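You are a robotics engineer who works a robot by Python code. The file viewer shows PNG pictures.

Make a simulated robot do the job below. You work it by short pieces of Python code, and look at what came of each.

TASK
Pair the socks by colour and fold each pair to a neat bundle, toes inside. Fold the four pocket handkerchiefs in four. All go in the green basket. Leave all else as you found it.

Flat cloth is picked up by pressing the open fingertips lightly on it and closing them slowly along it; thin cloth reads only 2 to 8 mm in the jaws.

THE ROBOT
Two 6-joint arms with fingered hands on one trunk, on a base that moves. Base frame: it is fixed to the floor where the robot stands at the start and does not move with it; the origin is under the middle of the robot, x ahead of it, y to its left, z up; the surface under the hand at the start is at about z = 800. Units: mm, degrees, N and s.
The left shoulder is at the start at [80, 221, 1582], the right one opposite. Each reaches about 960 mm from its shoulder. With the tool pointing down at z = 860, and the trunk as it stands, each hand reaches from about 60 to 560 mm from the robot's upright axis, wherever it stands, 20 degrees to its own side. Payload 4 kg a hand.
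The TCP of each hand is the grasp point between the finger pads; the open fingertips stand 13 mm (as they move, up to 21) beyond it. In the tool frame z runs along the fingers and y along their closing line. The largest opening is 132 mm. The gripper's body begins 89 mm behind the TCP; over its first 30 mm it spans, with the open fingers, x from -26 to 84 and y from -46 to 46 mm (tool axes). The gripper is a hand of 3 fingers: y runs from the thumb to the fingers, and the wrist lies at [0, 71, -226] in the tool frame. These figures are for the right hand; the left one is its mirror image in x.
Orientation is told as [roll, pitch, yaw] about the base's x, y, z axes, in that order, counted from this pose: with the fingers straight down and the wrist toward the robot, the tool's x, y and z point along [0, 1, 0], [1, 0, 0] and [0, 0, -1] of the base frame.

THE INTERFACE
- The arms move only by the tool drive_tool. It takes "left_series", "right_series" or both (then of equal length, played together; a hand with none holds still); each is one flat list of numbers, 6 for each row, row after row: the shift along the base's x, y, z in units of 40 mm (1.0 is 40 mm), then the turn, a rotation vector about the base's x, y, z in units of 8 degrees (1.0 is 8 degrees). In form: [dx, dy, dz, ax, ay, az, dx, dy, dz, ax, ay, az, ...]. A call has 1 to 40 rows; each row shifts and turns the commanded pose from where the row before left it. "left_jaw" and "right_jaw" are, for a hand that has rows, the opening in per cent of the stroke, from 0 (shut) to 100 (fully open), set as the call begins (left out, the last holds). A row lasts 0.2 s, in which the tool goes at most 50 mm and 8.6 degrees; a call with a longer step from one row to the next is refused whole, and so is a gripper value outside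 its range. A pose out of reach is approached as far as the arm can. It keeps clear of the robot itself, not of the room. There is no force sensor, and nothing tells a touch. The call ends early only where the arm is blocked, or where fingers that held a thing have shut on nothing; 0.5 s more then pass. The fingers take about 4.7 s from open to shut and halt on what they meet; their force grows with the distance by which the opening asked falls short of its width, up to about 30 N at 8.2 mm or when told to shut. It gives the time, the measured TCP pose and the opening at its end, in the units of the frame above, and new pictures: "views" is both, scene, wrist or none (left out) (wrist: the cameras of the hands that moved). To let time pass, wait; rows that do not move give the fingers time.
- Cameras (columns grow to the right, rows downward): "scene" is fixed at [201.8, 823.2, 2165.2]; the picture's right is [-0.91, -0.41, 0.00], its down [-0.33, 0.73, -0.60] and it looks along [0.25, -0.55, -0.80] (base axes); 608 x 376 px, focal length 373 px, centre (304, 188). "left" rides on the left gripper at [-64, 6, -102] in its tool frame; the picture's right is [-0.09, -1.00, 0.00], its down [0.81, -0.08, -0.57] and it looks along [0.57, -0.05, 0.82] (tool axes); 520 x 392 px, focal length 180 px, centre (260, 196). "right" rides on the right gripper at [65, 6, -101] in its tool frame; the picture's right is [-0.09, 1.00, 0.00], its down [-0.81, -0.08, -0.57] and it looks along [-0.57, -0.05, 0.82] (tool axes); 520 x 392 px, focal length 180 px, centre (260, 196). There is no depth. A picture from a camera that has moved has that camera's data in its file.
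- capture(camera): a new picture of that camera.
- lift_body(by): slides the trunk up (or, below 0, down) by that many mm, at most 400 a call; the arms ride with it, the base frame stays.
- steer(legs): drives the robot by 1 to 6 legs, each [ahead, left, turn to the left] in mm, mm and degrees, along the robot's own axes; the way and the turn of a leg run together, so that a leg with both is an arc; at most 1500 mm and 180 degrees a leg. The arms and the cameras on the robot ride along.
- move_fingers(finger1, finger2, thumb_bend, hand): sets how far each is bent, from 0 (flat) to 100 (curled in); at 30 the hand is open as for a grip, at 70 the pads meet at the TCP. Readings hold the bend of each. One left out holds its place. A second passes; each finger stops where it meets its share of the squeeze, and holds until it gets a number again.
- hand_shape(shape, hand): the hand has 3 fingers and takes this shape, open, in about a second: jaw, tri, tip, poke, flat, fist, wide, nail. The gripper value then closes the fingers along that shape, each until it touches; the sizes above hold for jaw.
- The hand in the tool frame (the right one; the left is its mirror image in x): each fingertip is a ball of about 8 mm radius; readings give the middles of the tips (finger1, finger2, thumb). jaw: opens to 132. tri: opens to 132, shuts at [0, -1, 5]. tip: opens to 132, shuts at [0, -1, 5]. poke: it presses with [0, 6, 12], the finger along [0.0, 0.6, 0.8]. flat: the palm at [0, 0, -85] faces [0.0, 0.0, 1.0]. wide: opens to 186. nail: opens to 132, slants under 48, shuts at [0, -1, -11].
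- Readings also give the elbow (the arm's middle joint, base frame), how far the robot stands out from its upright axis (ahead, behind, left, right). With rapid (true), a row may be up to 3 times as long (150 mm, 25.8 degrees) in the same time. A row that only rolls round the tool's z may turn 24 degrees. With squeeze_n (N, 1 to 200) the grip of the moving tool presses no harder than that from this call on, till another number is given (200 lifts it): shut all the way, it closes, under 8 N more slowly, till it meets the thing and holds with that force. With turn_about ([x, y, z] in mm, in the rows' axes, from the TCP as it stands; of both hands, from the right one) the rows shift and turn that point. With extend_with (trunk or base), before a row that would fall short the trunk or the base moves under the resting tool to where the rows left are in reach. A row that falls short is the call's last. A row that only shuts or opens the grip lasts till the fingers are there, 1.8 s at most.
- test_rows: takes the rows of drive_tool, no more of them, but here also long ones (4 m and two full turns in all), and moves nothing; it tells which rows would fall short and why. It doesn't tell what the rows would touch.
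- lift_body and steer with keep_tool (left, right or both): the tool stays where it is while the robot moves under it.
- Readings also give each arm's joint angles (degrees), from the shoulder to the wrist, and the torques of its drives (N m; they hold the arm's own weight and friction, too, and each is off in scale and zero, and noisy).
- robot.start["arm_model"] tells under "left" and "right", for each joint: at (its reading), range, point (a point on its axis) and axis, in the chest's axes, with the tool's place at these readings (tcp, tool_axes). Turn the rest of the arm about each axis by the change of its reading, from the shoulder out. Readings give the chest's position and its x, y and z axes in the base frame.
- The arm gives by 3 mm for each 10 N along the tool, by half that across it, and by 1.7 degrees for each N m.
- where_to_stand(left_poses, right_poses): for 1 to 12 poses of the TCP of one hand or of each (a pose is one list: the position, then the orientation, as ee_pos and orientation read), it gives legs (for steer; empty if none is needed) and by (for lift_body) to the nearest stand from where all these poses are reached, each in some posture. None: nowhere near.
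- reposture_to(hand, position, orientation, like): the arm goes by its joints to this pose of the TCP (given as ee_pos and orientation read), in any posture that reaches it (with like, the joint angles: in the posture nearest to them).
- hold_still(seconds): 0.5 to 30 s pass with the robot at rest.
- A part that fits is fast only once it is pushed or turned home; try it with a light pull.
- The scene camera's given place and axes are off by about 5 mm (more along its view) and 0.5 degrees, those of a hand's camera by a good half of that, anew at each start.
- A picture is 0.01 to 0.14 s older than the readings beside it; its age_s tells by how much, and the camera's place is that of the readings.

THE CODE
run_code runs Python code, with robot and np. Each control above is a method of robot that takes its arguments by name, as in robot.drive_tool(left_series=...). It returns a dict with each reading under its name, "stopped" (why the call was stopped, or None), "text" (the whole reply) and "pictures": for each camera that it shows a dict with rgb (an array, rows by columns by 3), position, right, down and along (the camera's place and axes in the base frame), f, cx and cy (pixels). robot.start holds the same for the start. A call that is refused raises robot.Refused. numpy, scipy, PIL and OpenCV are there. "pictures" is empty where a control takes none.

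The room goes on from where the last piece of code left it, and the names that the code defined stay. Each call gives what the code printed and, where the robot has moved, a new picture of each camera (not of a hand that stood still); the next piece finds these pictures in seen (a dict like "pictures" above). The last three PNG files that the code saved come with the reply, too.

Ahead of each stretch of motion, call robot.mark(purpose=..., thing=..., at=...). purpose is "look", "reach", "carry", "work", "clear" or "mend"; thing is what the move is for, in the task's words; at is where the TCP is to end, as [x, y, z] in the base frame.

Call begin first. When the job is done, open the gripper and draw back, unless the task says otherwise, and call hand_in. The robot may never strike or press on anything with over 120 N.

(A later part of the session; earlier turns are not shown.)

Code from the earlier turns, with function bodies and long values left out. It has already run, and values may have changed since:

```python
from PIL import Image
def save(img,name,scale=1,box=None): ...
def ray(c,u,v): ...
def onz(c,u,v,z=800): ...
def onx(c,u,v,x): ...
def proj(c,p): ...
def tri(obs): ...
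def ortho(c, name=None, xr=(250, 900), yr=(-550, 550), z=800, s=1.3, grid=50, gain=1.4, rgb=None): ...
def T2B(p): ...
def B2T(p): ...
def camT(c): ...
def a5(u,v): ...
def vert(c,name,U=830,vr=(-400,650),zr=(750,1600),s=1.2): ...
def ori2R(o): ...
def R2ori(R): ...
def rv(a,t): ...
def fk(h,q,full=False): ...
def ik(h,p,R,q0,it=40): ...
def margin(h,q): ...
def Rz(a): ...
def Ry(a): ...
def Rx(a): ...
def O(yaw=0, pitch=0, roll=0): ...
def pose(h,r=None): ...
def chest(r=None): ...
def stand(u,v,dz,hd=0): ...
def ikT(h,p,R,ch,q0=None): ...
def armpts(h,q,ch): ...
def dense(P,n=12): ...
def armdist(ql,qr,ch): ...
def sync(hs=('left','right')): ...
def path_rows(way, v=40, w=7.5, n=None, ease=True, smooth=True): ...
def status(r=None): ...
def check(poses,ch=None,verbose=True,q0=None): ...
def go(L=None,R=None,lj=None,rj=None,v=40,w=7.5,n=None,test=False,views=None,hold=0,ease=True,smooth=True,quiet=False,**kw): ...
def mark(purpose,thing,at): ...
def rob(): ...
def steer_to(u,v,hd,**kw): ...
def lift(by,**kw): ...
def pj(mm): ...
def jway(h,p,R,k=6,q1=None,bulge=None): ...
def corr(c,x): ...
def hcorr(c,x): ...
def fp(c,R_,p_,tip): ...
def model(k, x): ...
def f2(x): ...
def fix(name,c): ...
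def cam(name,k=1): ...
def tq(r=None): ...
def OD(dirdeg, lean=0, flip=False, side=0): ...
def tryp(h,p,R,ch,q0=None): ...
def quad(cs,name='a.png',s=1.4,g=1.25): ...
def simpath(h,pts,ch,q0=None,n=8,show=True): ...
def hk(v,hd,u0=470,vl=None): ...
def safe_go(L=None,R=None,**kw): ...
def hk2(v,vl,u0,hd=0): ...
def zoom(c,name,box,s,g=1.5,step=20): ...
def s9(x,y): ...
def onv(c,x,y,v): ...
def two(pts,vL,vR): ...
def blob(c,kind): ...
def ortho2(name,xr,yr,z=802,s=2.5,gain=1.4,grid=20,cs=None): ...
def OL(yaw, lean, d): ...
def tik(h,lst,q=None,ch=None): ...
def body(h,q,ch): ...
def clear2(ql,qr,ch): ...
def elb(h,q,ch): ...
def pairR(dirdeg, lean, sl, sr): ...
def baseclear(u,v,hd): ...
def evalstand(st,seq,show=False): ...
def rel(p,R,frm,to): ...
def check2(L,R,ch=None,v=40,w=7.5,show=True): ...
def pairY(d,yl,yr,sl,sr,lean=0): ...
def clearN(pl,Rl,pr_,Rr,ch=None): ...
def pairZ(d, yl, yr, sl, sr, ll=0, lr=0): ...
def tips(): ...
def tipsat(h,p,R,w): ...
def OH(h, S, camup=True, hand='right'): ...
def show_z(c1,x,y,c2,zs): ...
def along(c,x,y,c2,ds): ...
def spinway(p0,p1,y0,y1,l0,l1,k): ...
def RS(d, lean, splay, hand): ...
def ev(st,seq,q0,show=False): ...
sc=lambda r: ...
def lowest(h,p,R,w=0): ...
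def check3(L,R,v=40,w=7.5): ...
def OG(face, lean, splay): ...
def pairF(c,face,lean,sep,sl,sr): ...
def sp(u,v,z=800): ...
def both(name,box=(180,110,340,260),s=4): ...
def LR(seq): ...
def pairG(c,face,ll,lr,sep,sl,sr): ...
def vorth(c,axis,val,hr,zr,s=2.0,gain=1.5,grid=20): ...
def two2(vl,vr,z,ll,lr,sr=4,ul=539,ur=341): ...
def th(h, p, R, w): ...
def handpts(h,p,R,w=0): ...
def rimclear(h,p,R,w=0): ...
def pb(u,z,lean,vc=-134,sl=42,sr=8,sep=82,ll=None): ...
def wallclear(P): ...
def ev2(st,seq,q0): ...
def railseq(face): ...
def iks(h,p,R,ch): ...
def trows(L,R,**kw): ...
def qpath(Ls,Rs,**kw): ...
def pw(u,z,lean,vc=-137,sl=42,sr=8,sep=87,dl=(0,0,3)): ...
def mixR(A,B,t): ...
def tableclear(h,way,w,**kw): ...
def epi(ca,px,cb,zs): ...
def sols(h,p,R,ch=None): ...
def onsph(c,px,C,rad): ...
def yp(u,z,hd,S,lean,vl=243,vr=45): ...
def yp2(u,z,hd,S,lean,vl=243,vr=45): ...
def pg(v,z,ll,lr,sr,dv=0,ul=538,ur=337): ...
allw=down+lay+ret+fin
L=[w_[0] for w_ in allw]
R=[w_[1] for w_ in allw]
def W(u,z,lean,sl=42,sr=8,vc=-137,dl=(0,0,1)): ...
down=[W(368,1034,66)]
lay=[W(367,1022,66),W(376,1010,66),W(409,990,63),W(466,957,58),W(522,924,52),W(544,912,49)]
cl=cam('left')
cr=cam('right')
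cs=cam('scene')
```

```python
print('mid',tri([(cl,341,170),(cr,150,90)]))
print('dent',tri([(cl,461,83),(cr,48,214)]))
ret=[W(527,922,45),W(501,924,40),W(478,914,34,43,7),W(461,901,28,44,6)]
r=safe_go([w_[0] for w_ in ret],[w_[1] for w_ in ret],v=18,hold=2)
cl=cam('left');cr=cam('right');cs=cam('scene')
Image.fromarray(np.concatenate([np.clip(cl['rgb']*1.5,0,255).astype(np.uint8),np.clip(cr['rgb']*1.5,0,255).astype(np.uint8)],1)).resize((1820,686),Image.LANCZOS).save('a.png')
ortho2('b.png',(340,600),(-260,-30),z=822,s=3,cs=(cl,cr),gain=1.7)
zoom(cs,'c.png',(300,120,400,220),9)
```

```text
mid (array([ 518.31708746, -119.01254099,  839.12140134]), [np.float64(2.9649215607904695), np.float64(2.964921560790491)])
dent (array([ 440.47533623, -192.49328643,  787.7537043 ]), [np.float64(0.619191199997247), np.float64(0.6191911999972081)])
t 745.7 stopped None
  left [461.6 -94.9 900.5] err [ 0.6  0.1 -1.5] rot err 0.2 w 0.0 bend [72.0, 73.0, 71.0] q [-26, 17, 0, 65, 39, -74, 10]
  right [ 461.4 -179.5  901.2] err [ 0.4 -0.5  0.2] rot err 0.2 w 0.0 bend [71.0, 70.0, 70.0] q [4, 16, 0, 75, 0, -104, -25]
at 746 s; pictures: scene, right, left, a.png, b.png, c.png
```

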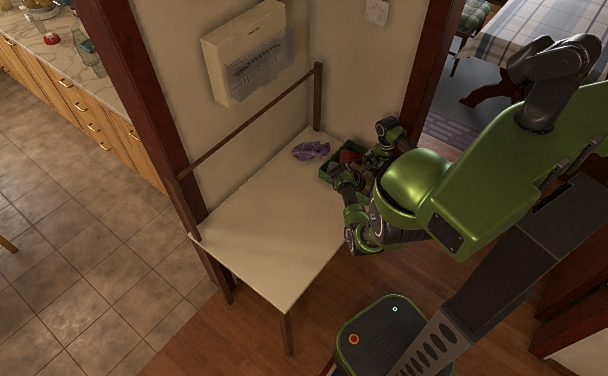

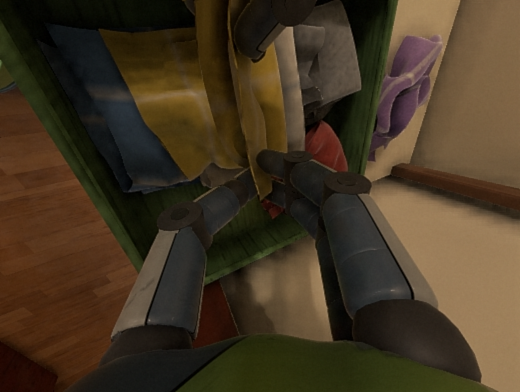

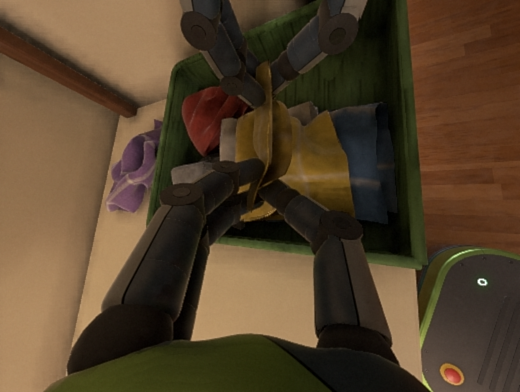

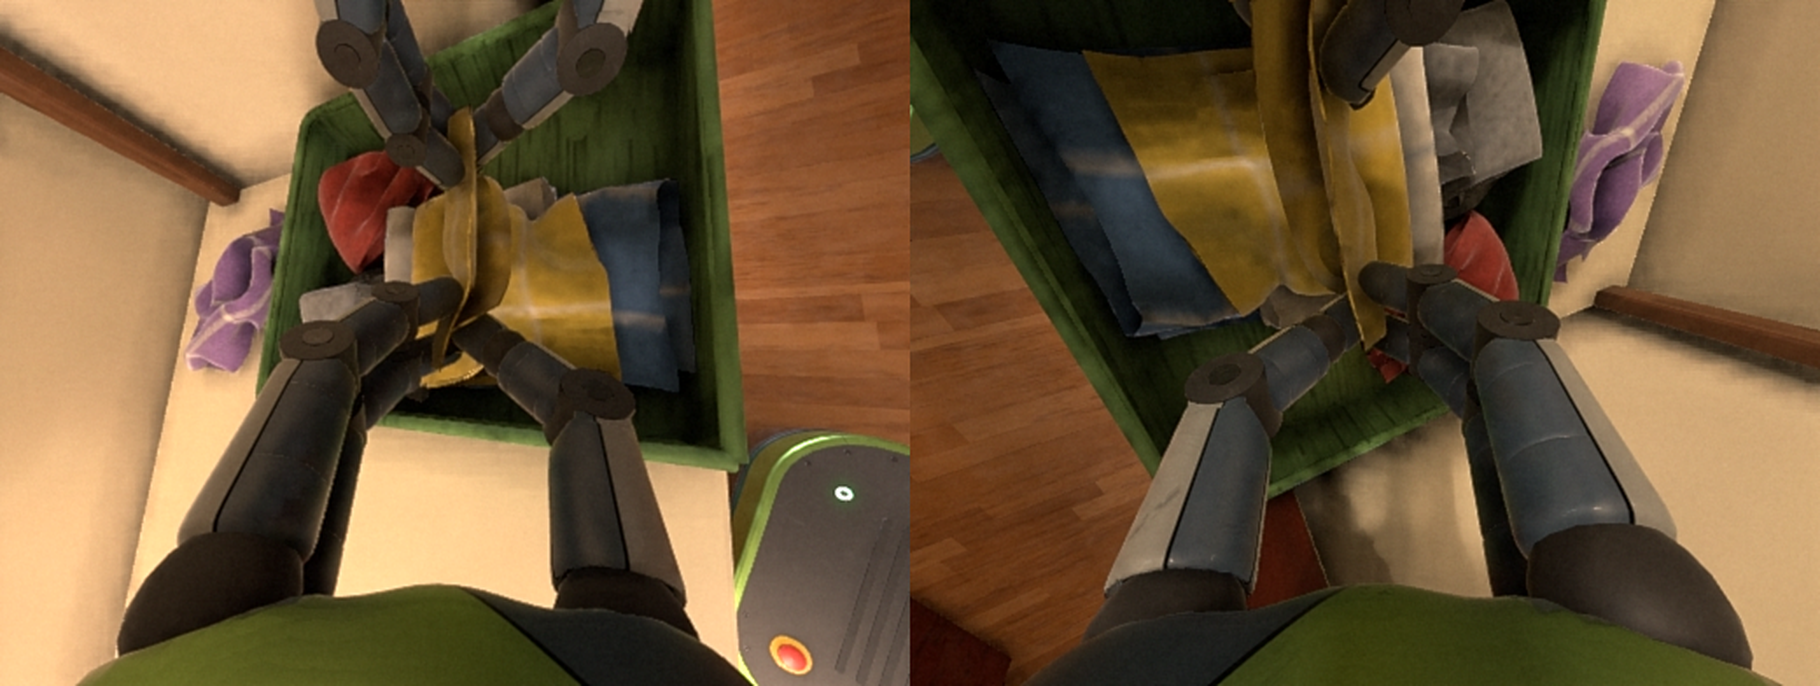

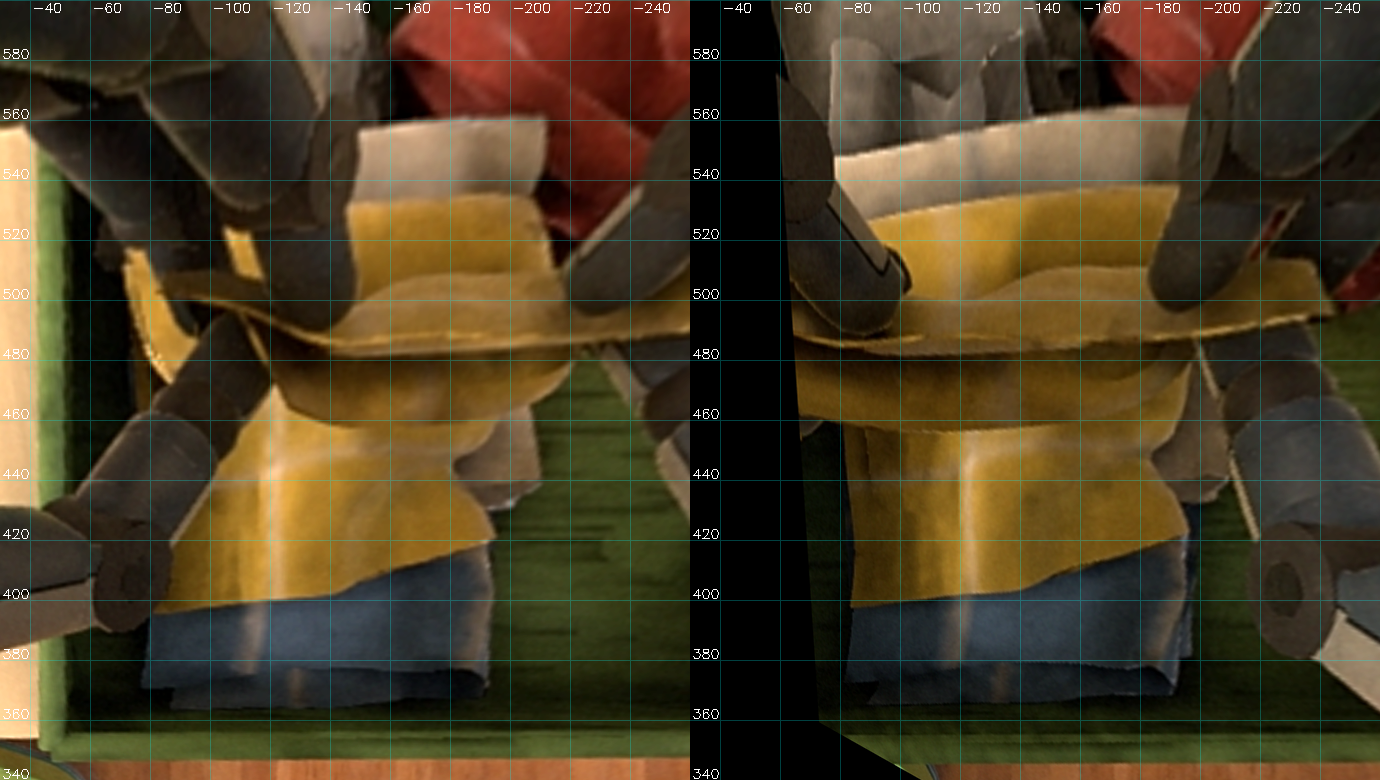

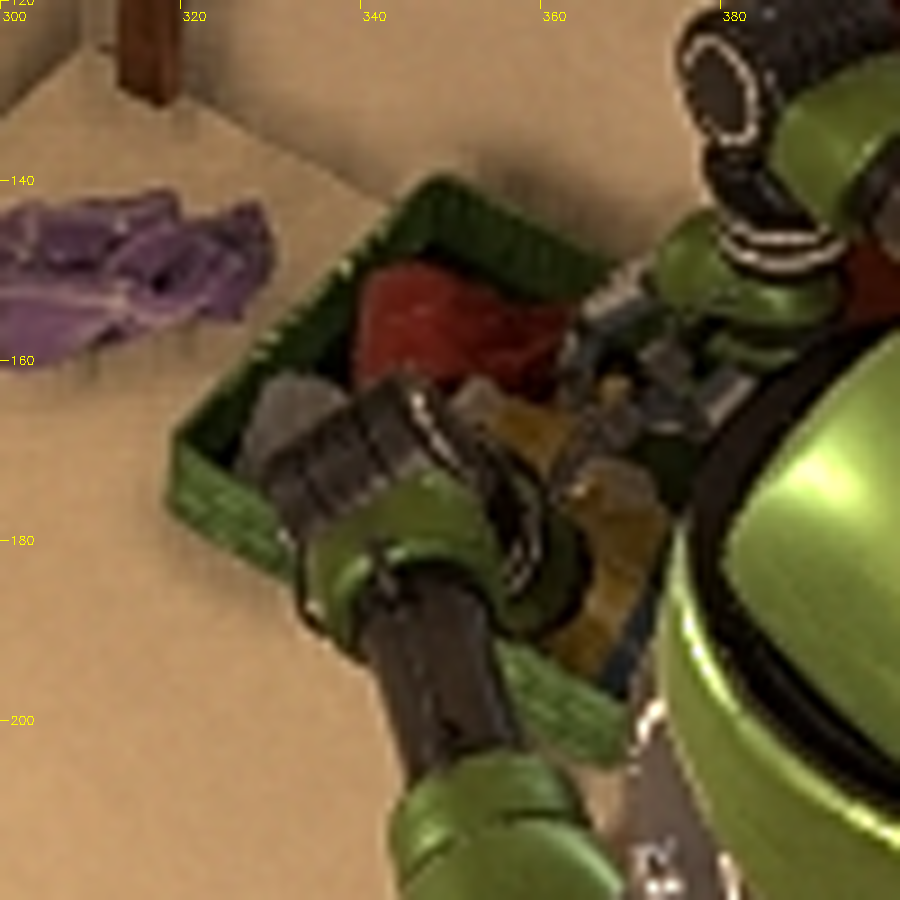

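```python
def W2(ul,ur,z,lean,sl=45,sr=5,vc=-137,dz=0): return (((ul,vc+42,z+dz),OG(0,lean,-sl)),((ur,vc-42,z),OG(0,lean,sr)))
for w_ in [W2(436,445,871,20),W2(426,435,869,20),W2(404,410,871,18),W2(400,404,880,20)]:
    a,b=w_;print(np.round(a[0]),rimclear('left',a[0],a[1],22),rimclear('right',b[0],b[1],22))
fin=[W2(447,452,887,24),W2(436,445,871,20)]
r=safe_go([w_[0] for w_ in fin],[w_[1] for w_ in fin],v=12,hold=2)
cl=cam('left');cr=cam('right');cs=cam('scene')
Image.fromarray(np.concatenate([np.clip(cl['rgb']*1.5,0,255).astype(np.uint8),np.clip(cr['rgb']*1.5,0,255).astype(np.uint8)],1)).resize((1820,686),Image.LANCZOS).save('a.png')
ortho2('b.png',(340,600),(-260,-30),z=828,s=3,cs=(cl,cr),gain=1.7)
```

```text
[436 -95 871] (9, 11, 171) (20, 103, 26)
[426 -95 869] (4, 9, 171) (13, 103, 26)
[404 -95 871] (1, 15, 171) (5, 103, 26)
[400 -95 880] (8, 21, 171) (10, 104, 26)
t 747.7 stopped None
  left [437.2 -95.2 868.9] err [ 1.2 -0.2 -2.1] rot err 0.2 w 0.0 bend [72.0, 73.0, 71.0] q [-26, 19, 0, 56, 45, -74, 7]
  right [ 445.3 -179.6  871. ] err [ 0.3 -0.6  0. ] rot err 0.2 w 0.0 bend [71.0, 70.0, 70.0] q [2, 20, 0, 66, -4, -106, -23]
at 748 s; pictures: scene, right, left, a.png, b.png
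```

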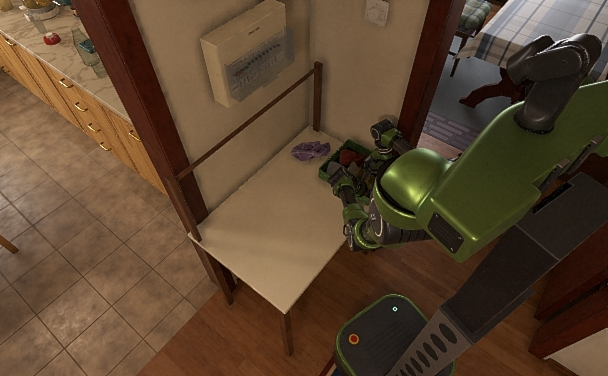

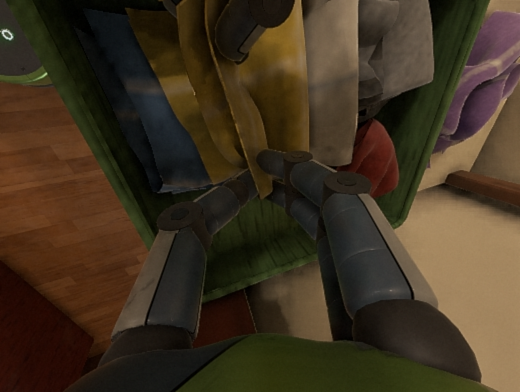

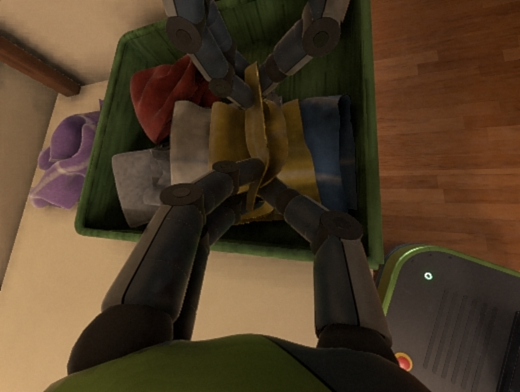

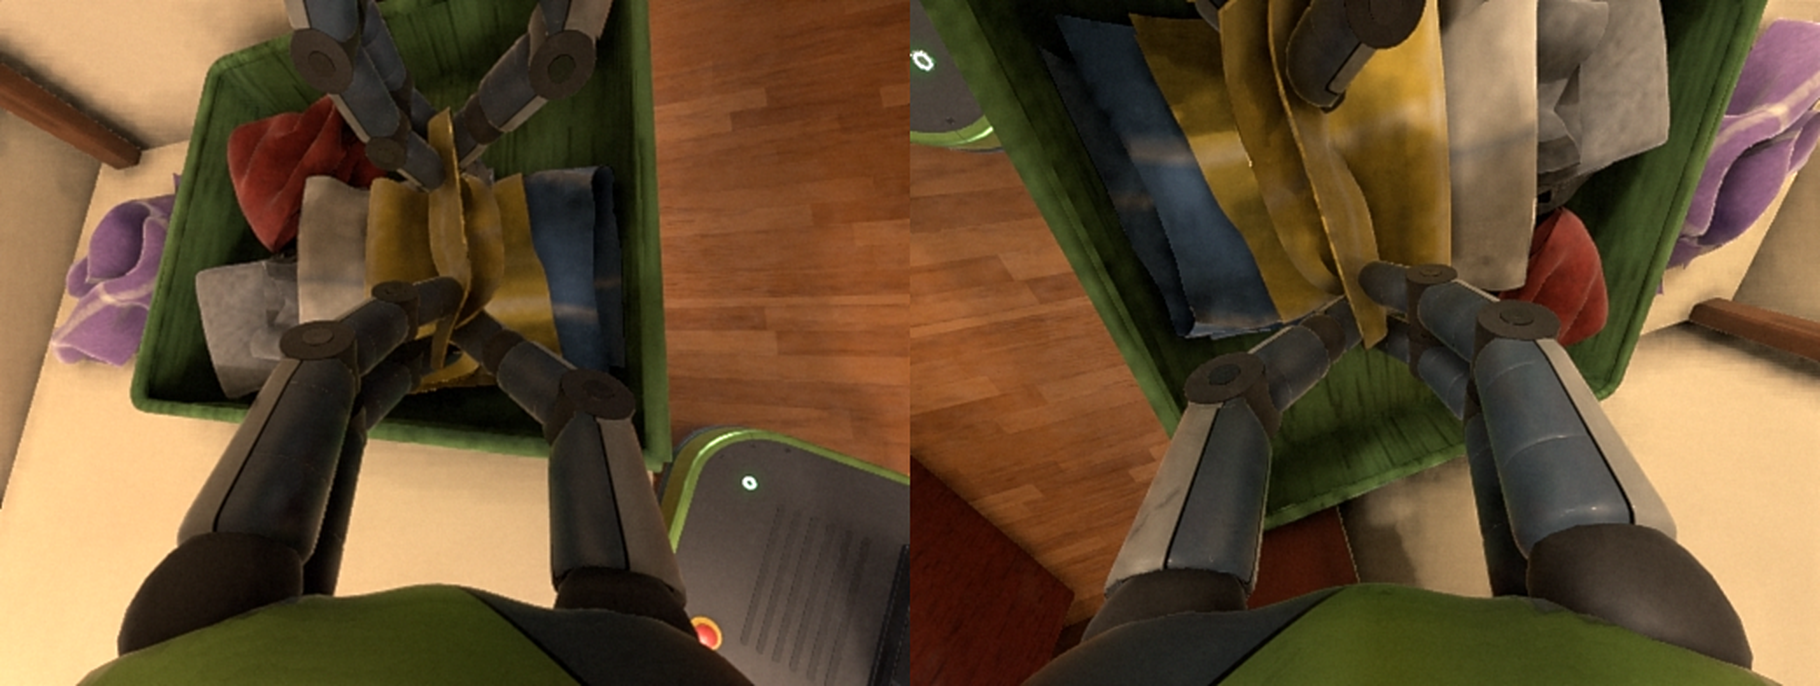

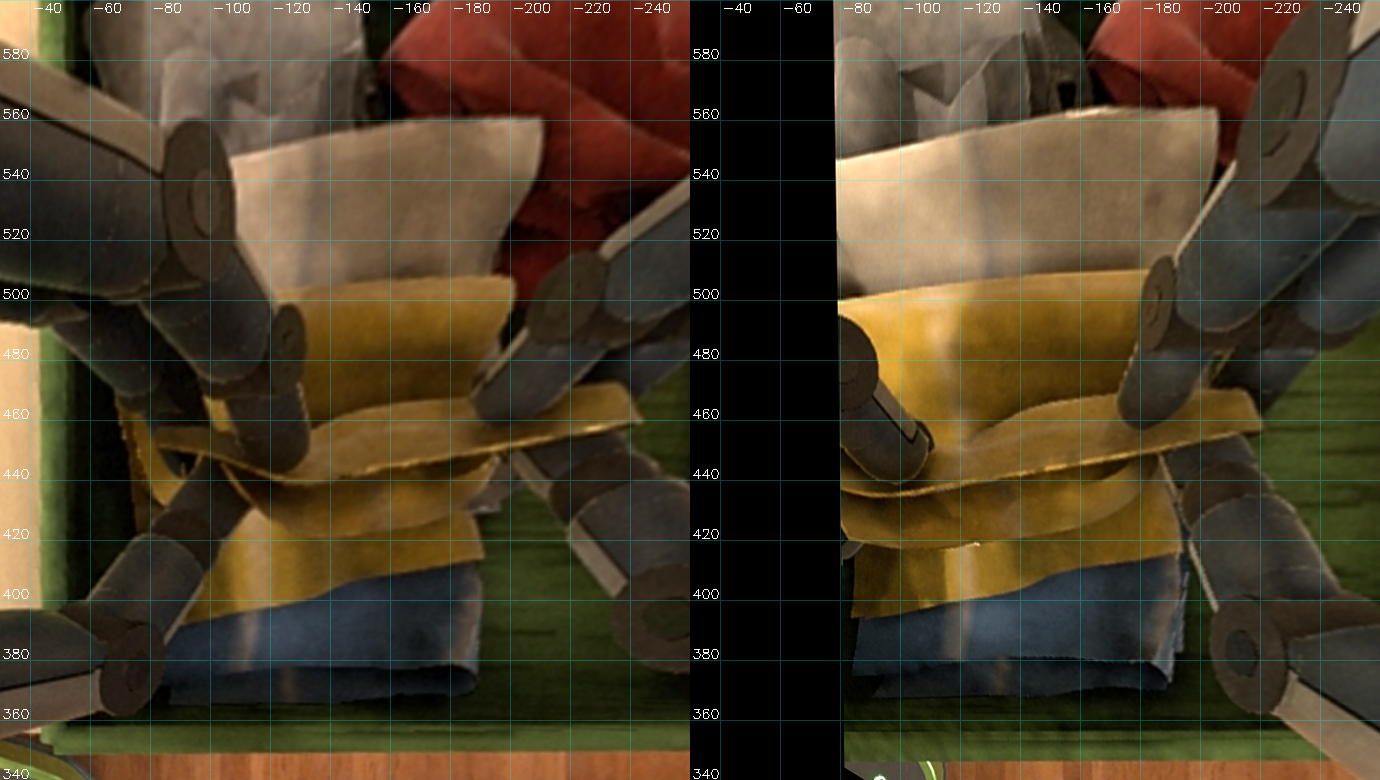

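```python
mark('clear','yellow handkerchief',(405,-95,930))
w_=W2(429,437,871,20)
r=go([w_[0]],[w_[1]],lj=16,rj=16,n=4,hold=1,ease=False)
cl=cam('left');cr=cam('right')
Image.fromarray(np.concatenate([np.clip(cl['rgb']*1.5,0,255).astype(np.uint8),np.clip(cr['rgb']*1.5,0,255).astype(np.uint8)],1)).resize((1820,686),Image.LANCZOS).save('a.png')
both('c.png',(150,20,380,260),4)
```

```text
t 750.0 stopped None
  left [429.7 -94.3 870.2] err [ 0.7  0.7 -0.8] rot err 0.2 w 23.2 bend [64.0, 63.0, 63.0] q [-26, 18, 0, 58, 45, -75, 8]
  right [ 438.4 -179.6  870.9] err [ 1.4 -0.6 -0.1] rot err 0.2 w 23.9 bend [64.0, 64.0, 63.0] q [3, 18, 0, 68, -4, -106, -24]
at 750 s; pictures: scene, right, left, a.png, c.png
```

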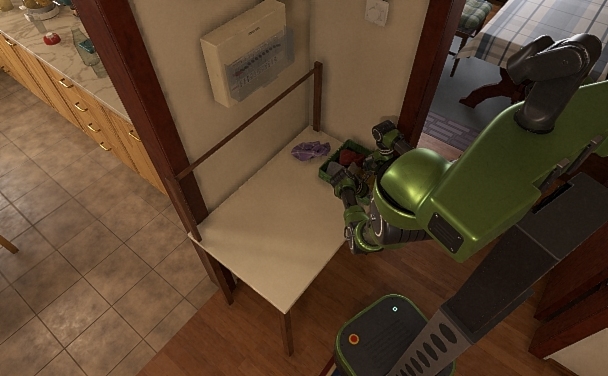

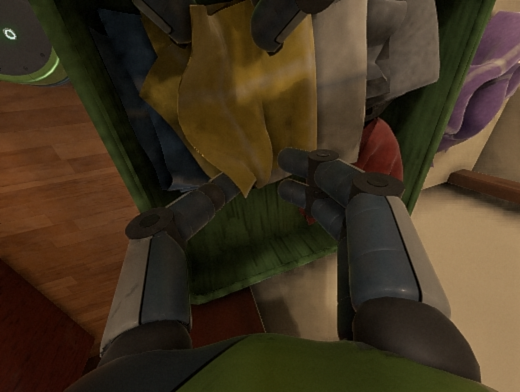

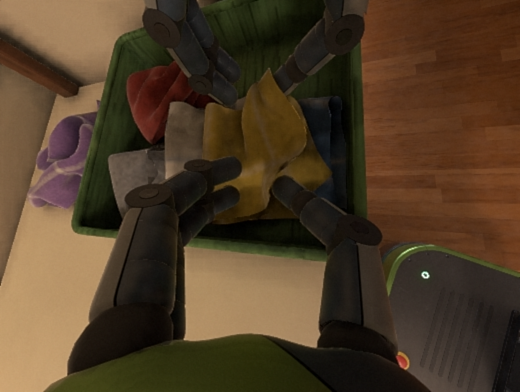

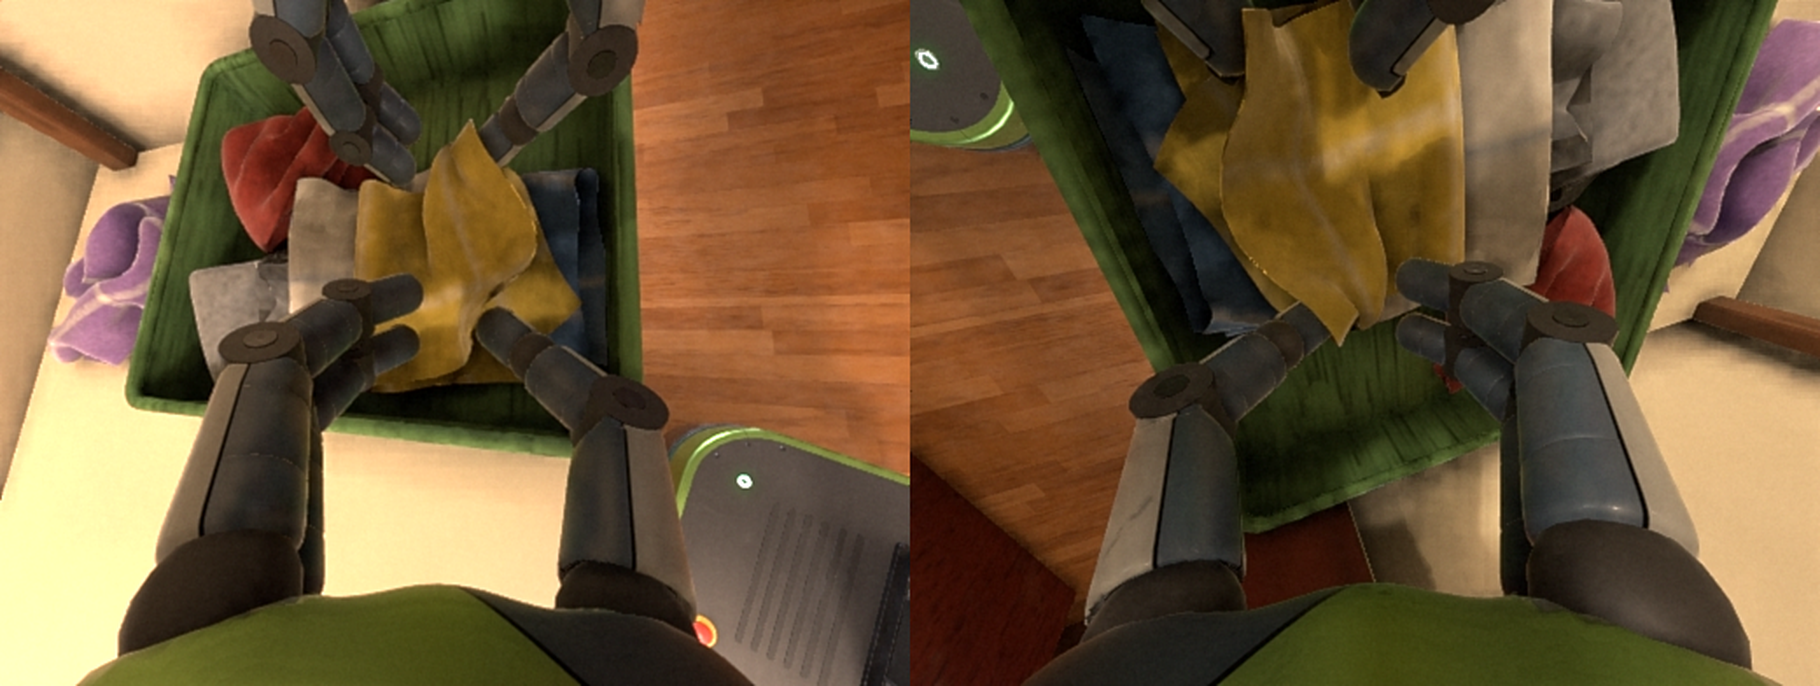

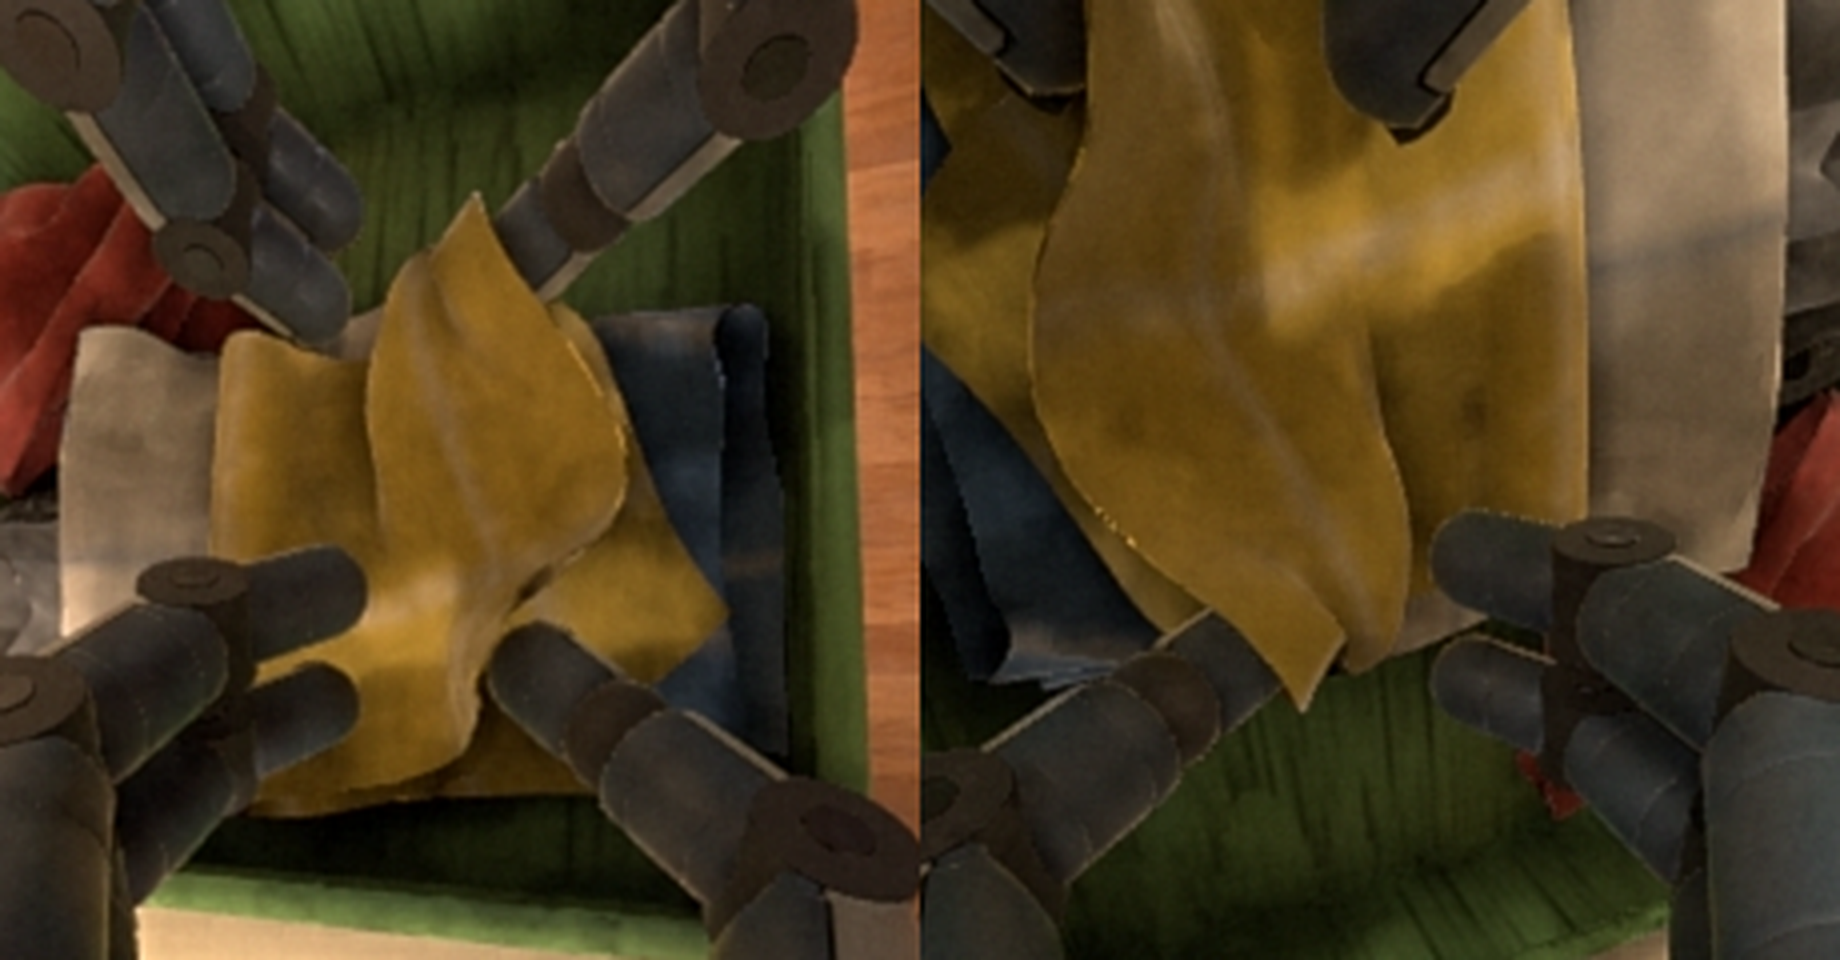

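```python
a=((404,-93,875),OG(0,17,-45));b=((408,-188,873),OG(0,17,5))
print(rimclear('left',*a,24),rimclear('right',*b,24))
r=safe_go([a],[b],n=5,hold=2)
cl=cam('left');cr=cam('right')
Image.fromarray(np.concatenate([np.clip(cl['rgb']*1.5,0,255).astype(np.uint8),np.clip(cr['rgb']*1.5,0,255).astype(np.uint8)],1)).resize((1820,686),Image.LANCZOS).save('a.png')
both('c.png',(150,20,380,260),4)
```

```text
(5, 17, 173) (6, 112, 17)
t 751.5 stopped None
  left [404.9 -92.7 874.4] err [ 0.9  0.3 -0.6] rot err 0.3 w 23.2 bend [64.0, 63.0, 63.0] q [-28, 15, 0, 62, 46, -77, 12]
  right [ 409.  -188.8  872.4] err [ 1.  -0.8 -0.6] rot err 0.2 w 23.9 bend [64.0, 64.0, 63.0] q [4, 16, 0, 72, -6, -110, -26]
at 752 s; pictures: scene, right, left, a.png, c.png
```

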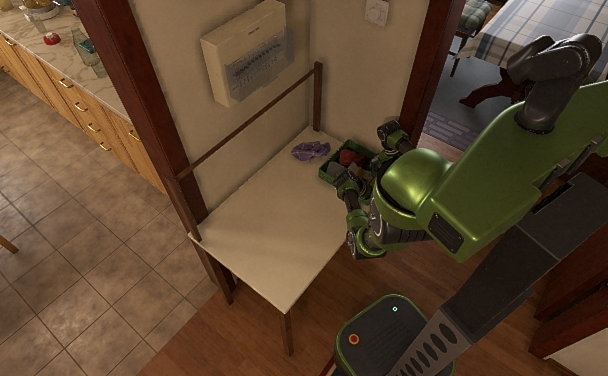

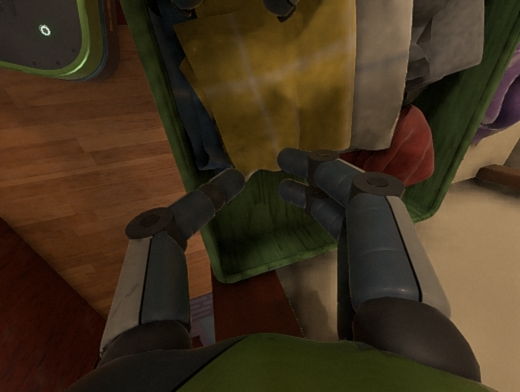

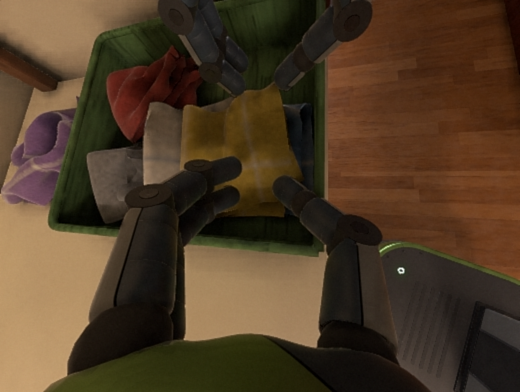

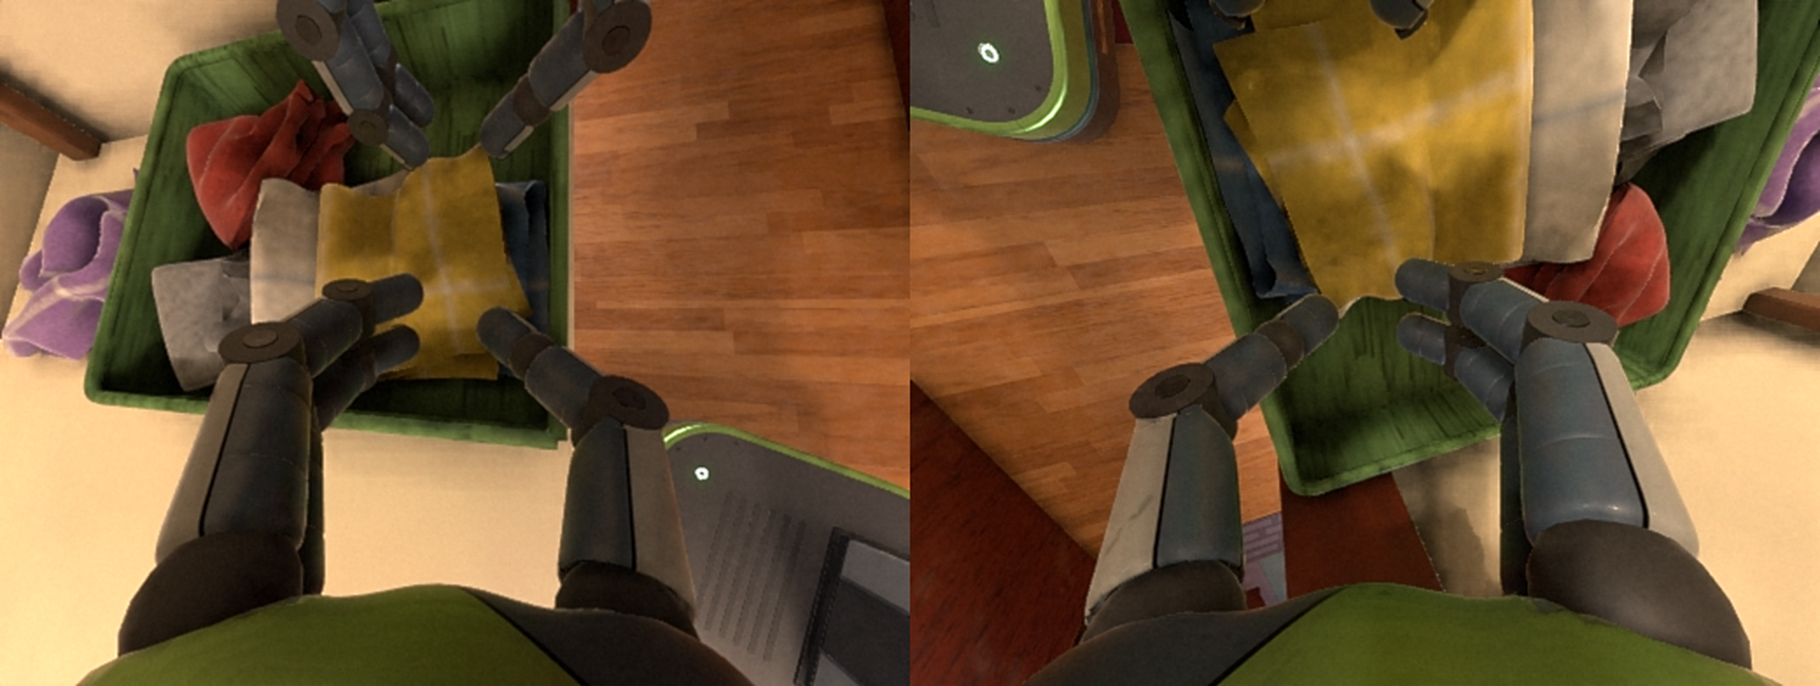

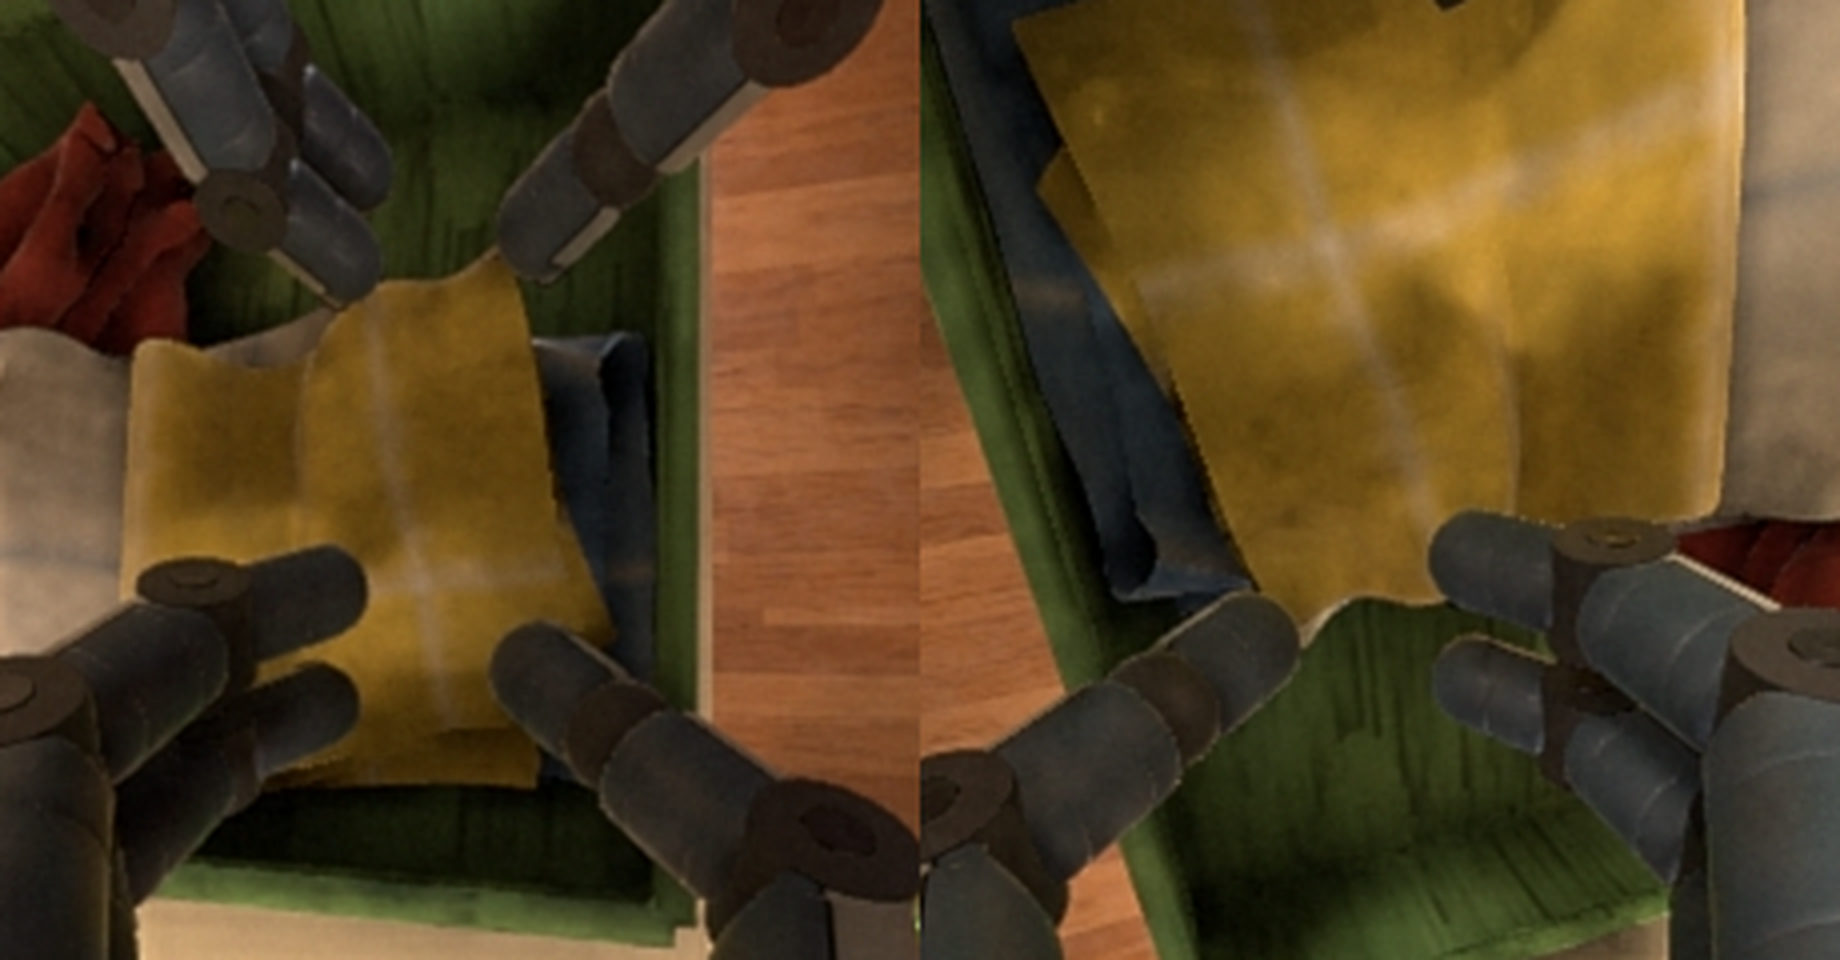

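```python
L=[((400,-90,900),OG(0,20,-45)),((400,-75,955),OG(0,30,-42))];R=[((402,-190,898),OG(0,20,5)),((400,-185,955),OG(0,30,6))]
r=safe_go(L,R,v=24,hold=1)
cl=cam('left');cr=cam('right');cs=cam('scene')
Image.fromarray(np.concatenate([np.clip(cl['rgb']*1.5,0,255).astype(np.uint8),np.clip(cr['rgb']*1.5,0,255).astype(np.uint8)],1)).resize((1820,686),Image.LANCZOS).save('a.png')
ortho2('b.png',(340,660),(-300,-30),z=835,s=2.6,cs=(cl,cr),gain=1.7)
zoom(cs,'c.png',(280,120,400,220),9)
```

```text
t 753.2 stopped None
  left [400.7 -73.9 954.9] err [ 0.7  1.1 -0.1] rot err 0.2 w 23.2 bend [64.0, 63.0, 63.0] q [-31, 6, 0, 89, 33, -82, 23]
  right [ 400.8 -185.7  954.8] err [ 0.8 -0.7 -0.2] rot err 0.1 w 23.9 bend [64.0, 64.0, 63.0] q [8, 7, 0, 96, -1, -114, -29]
at 753 s; pictures: scene, right, left, a.png, b.png, c.png
```

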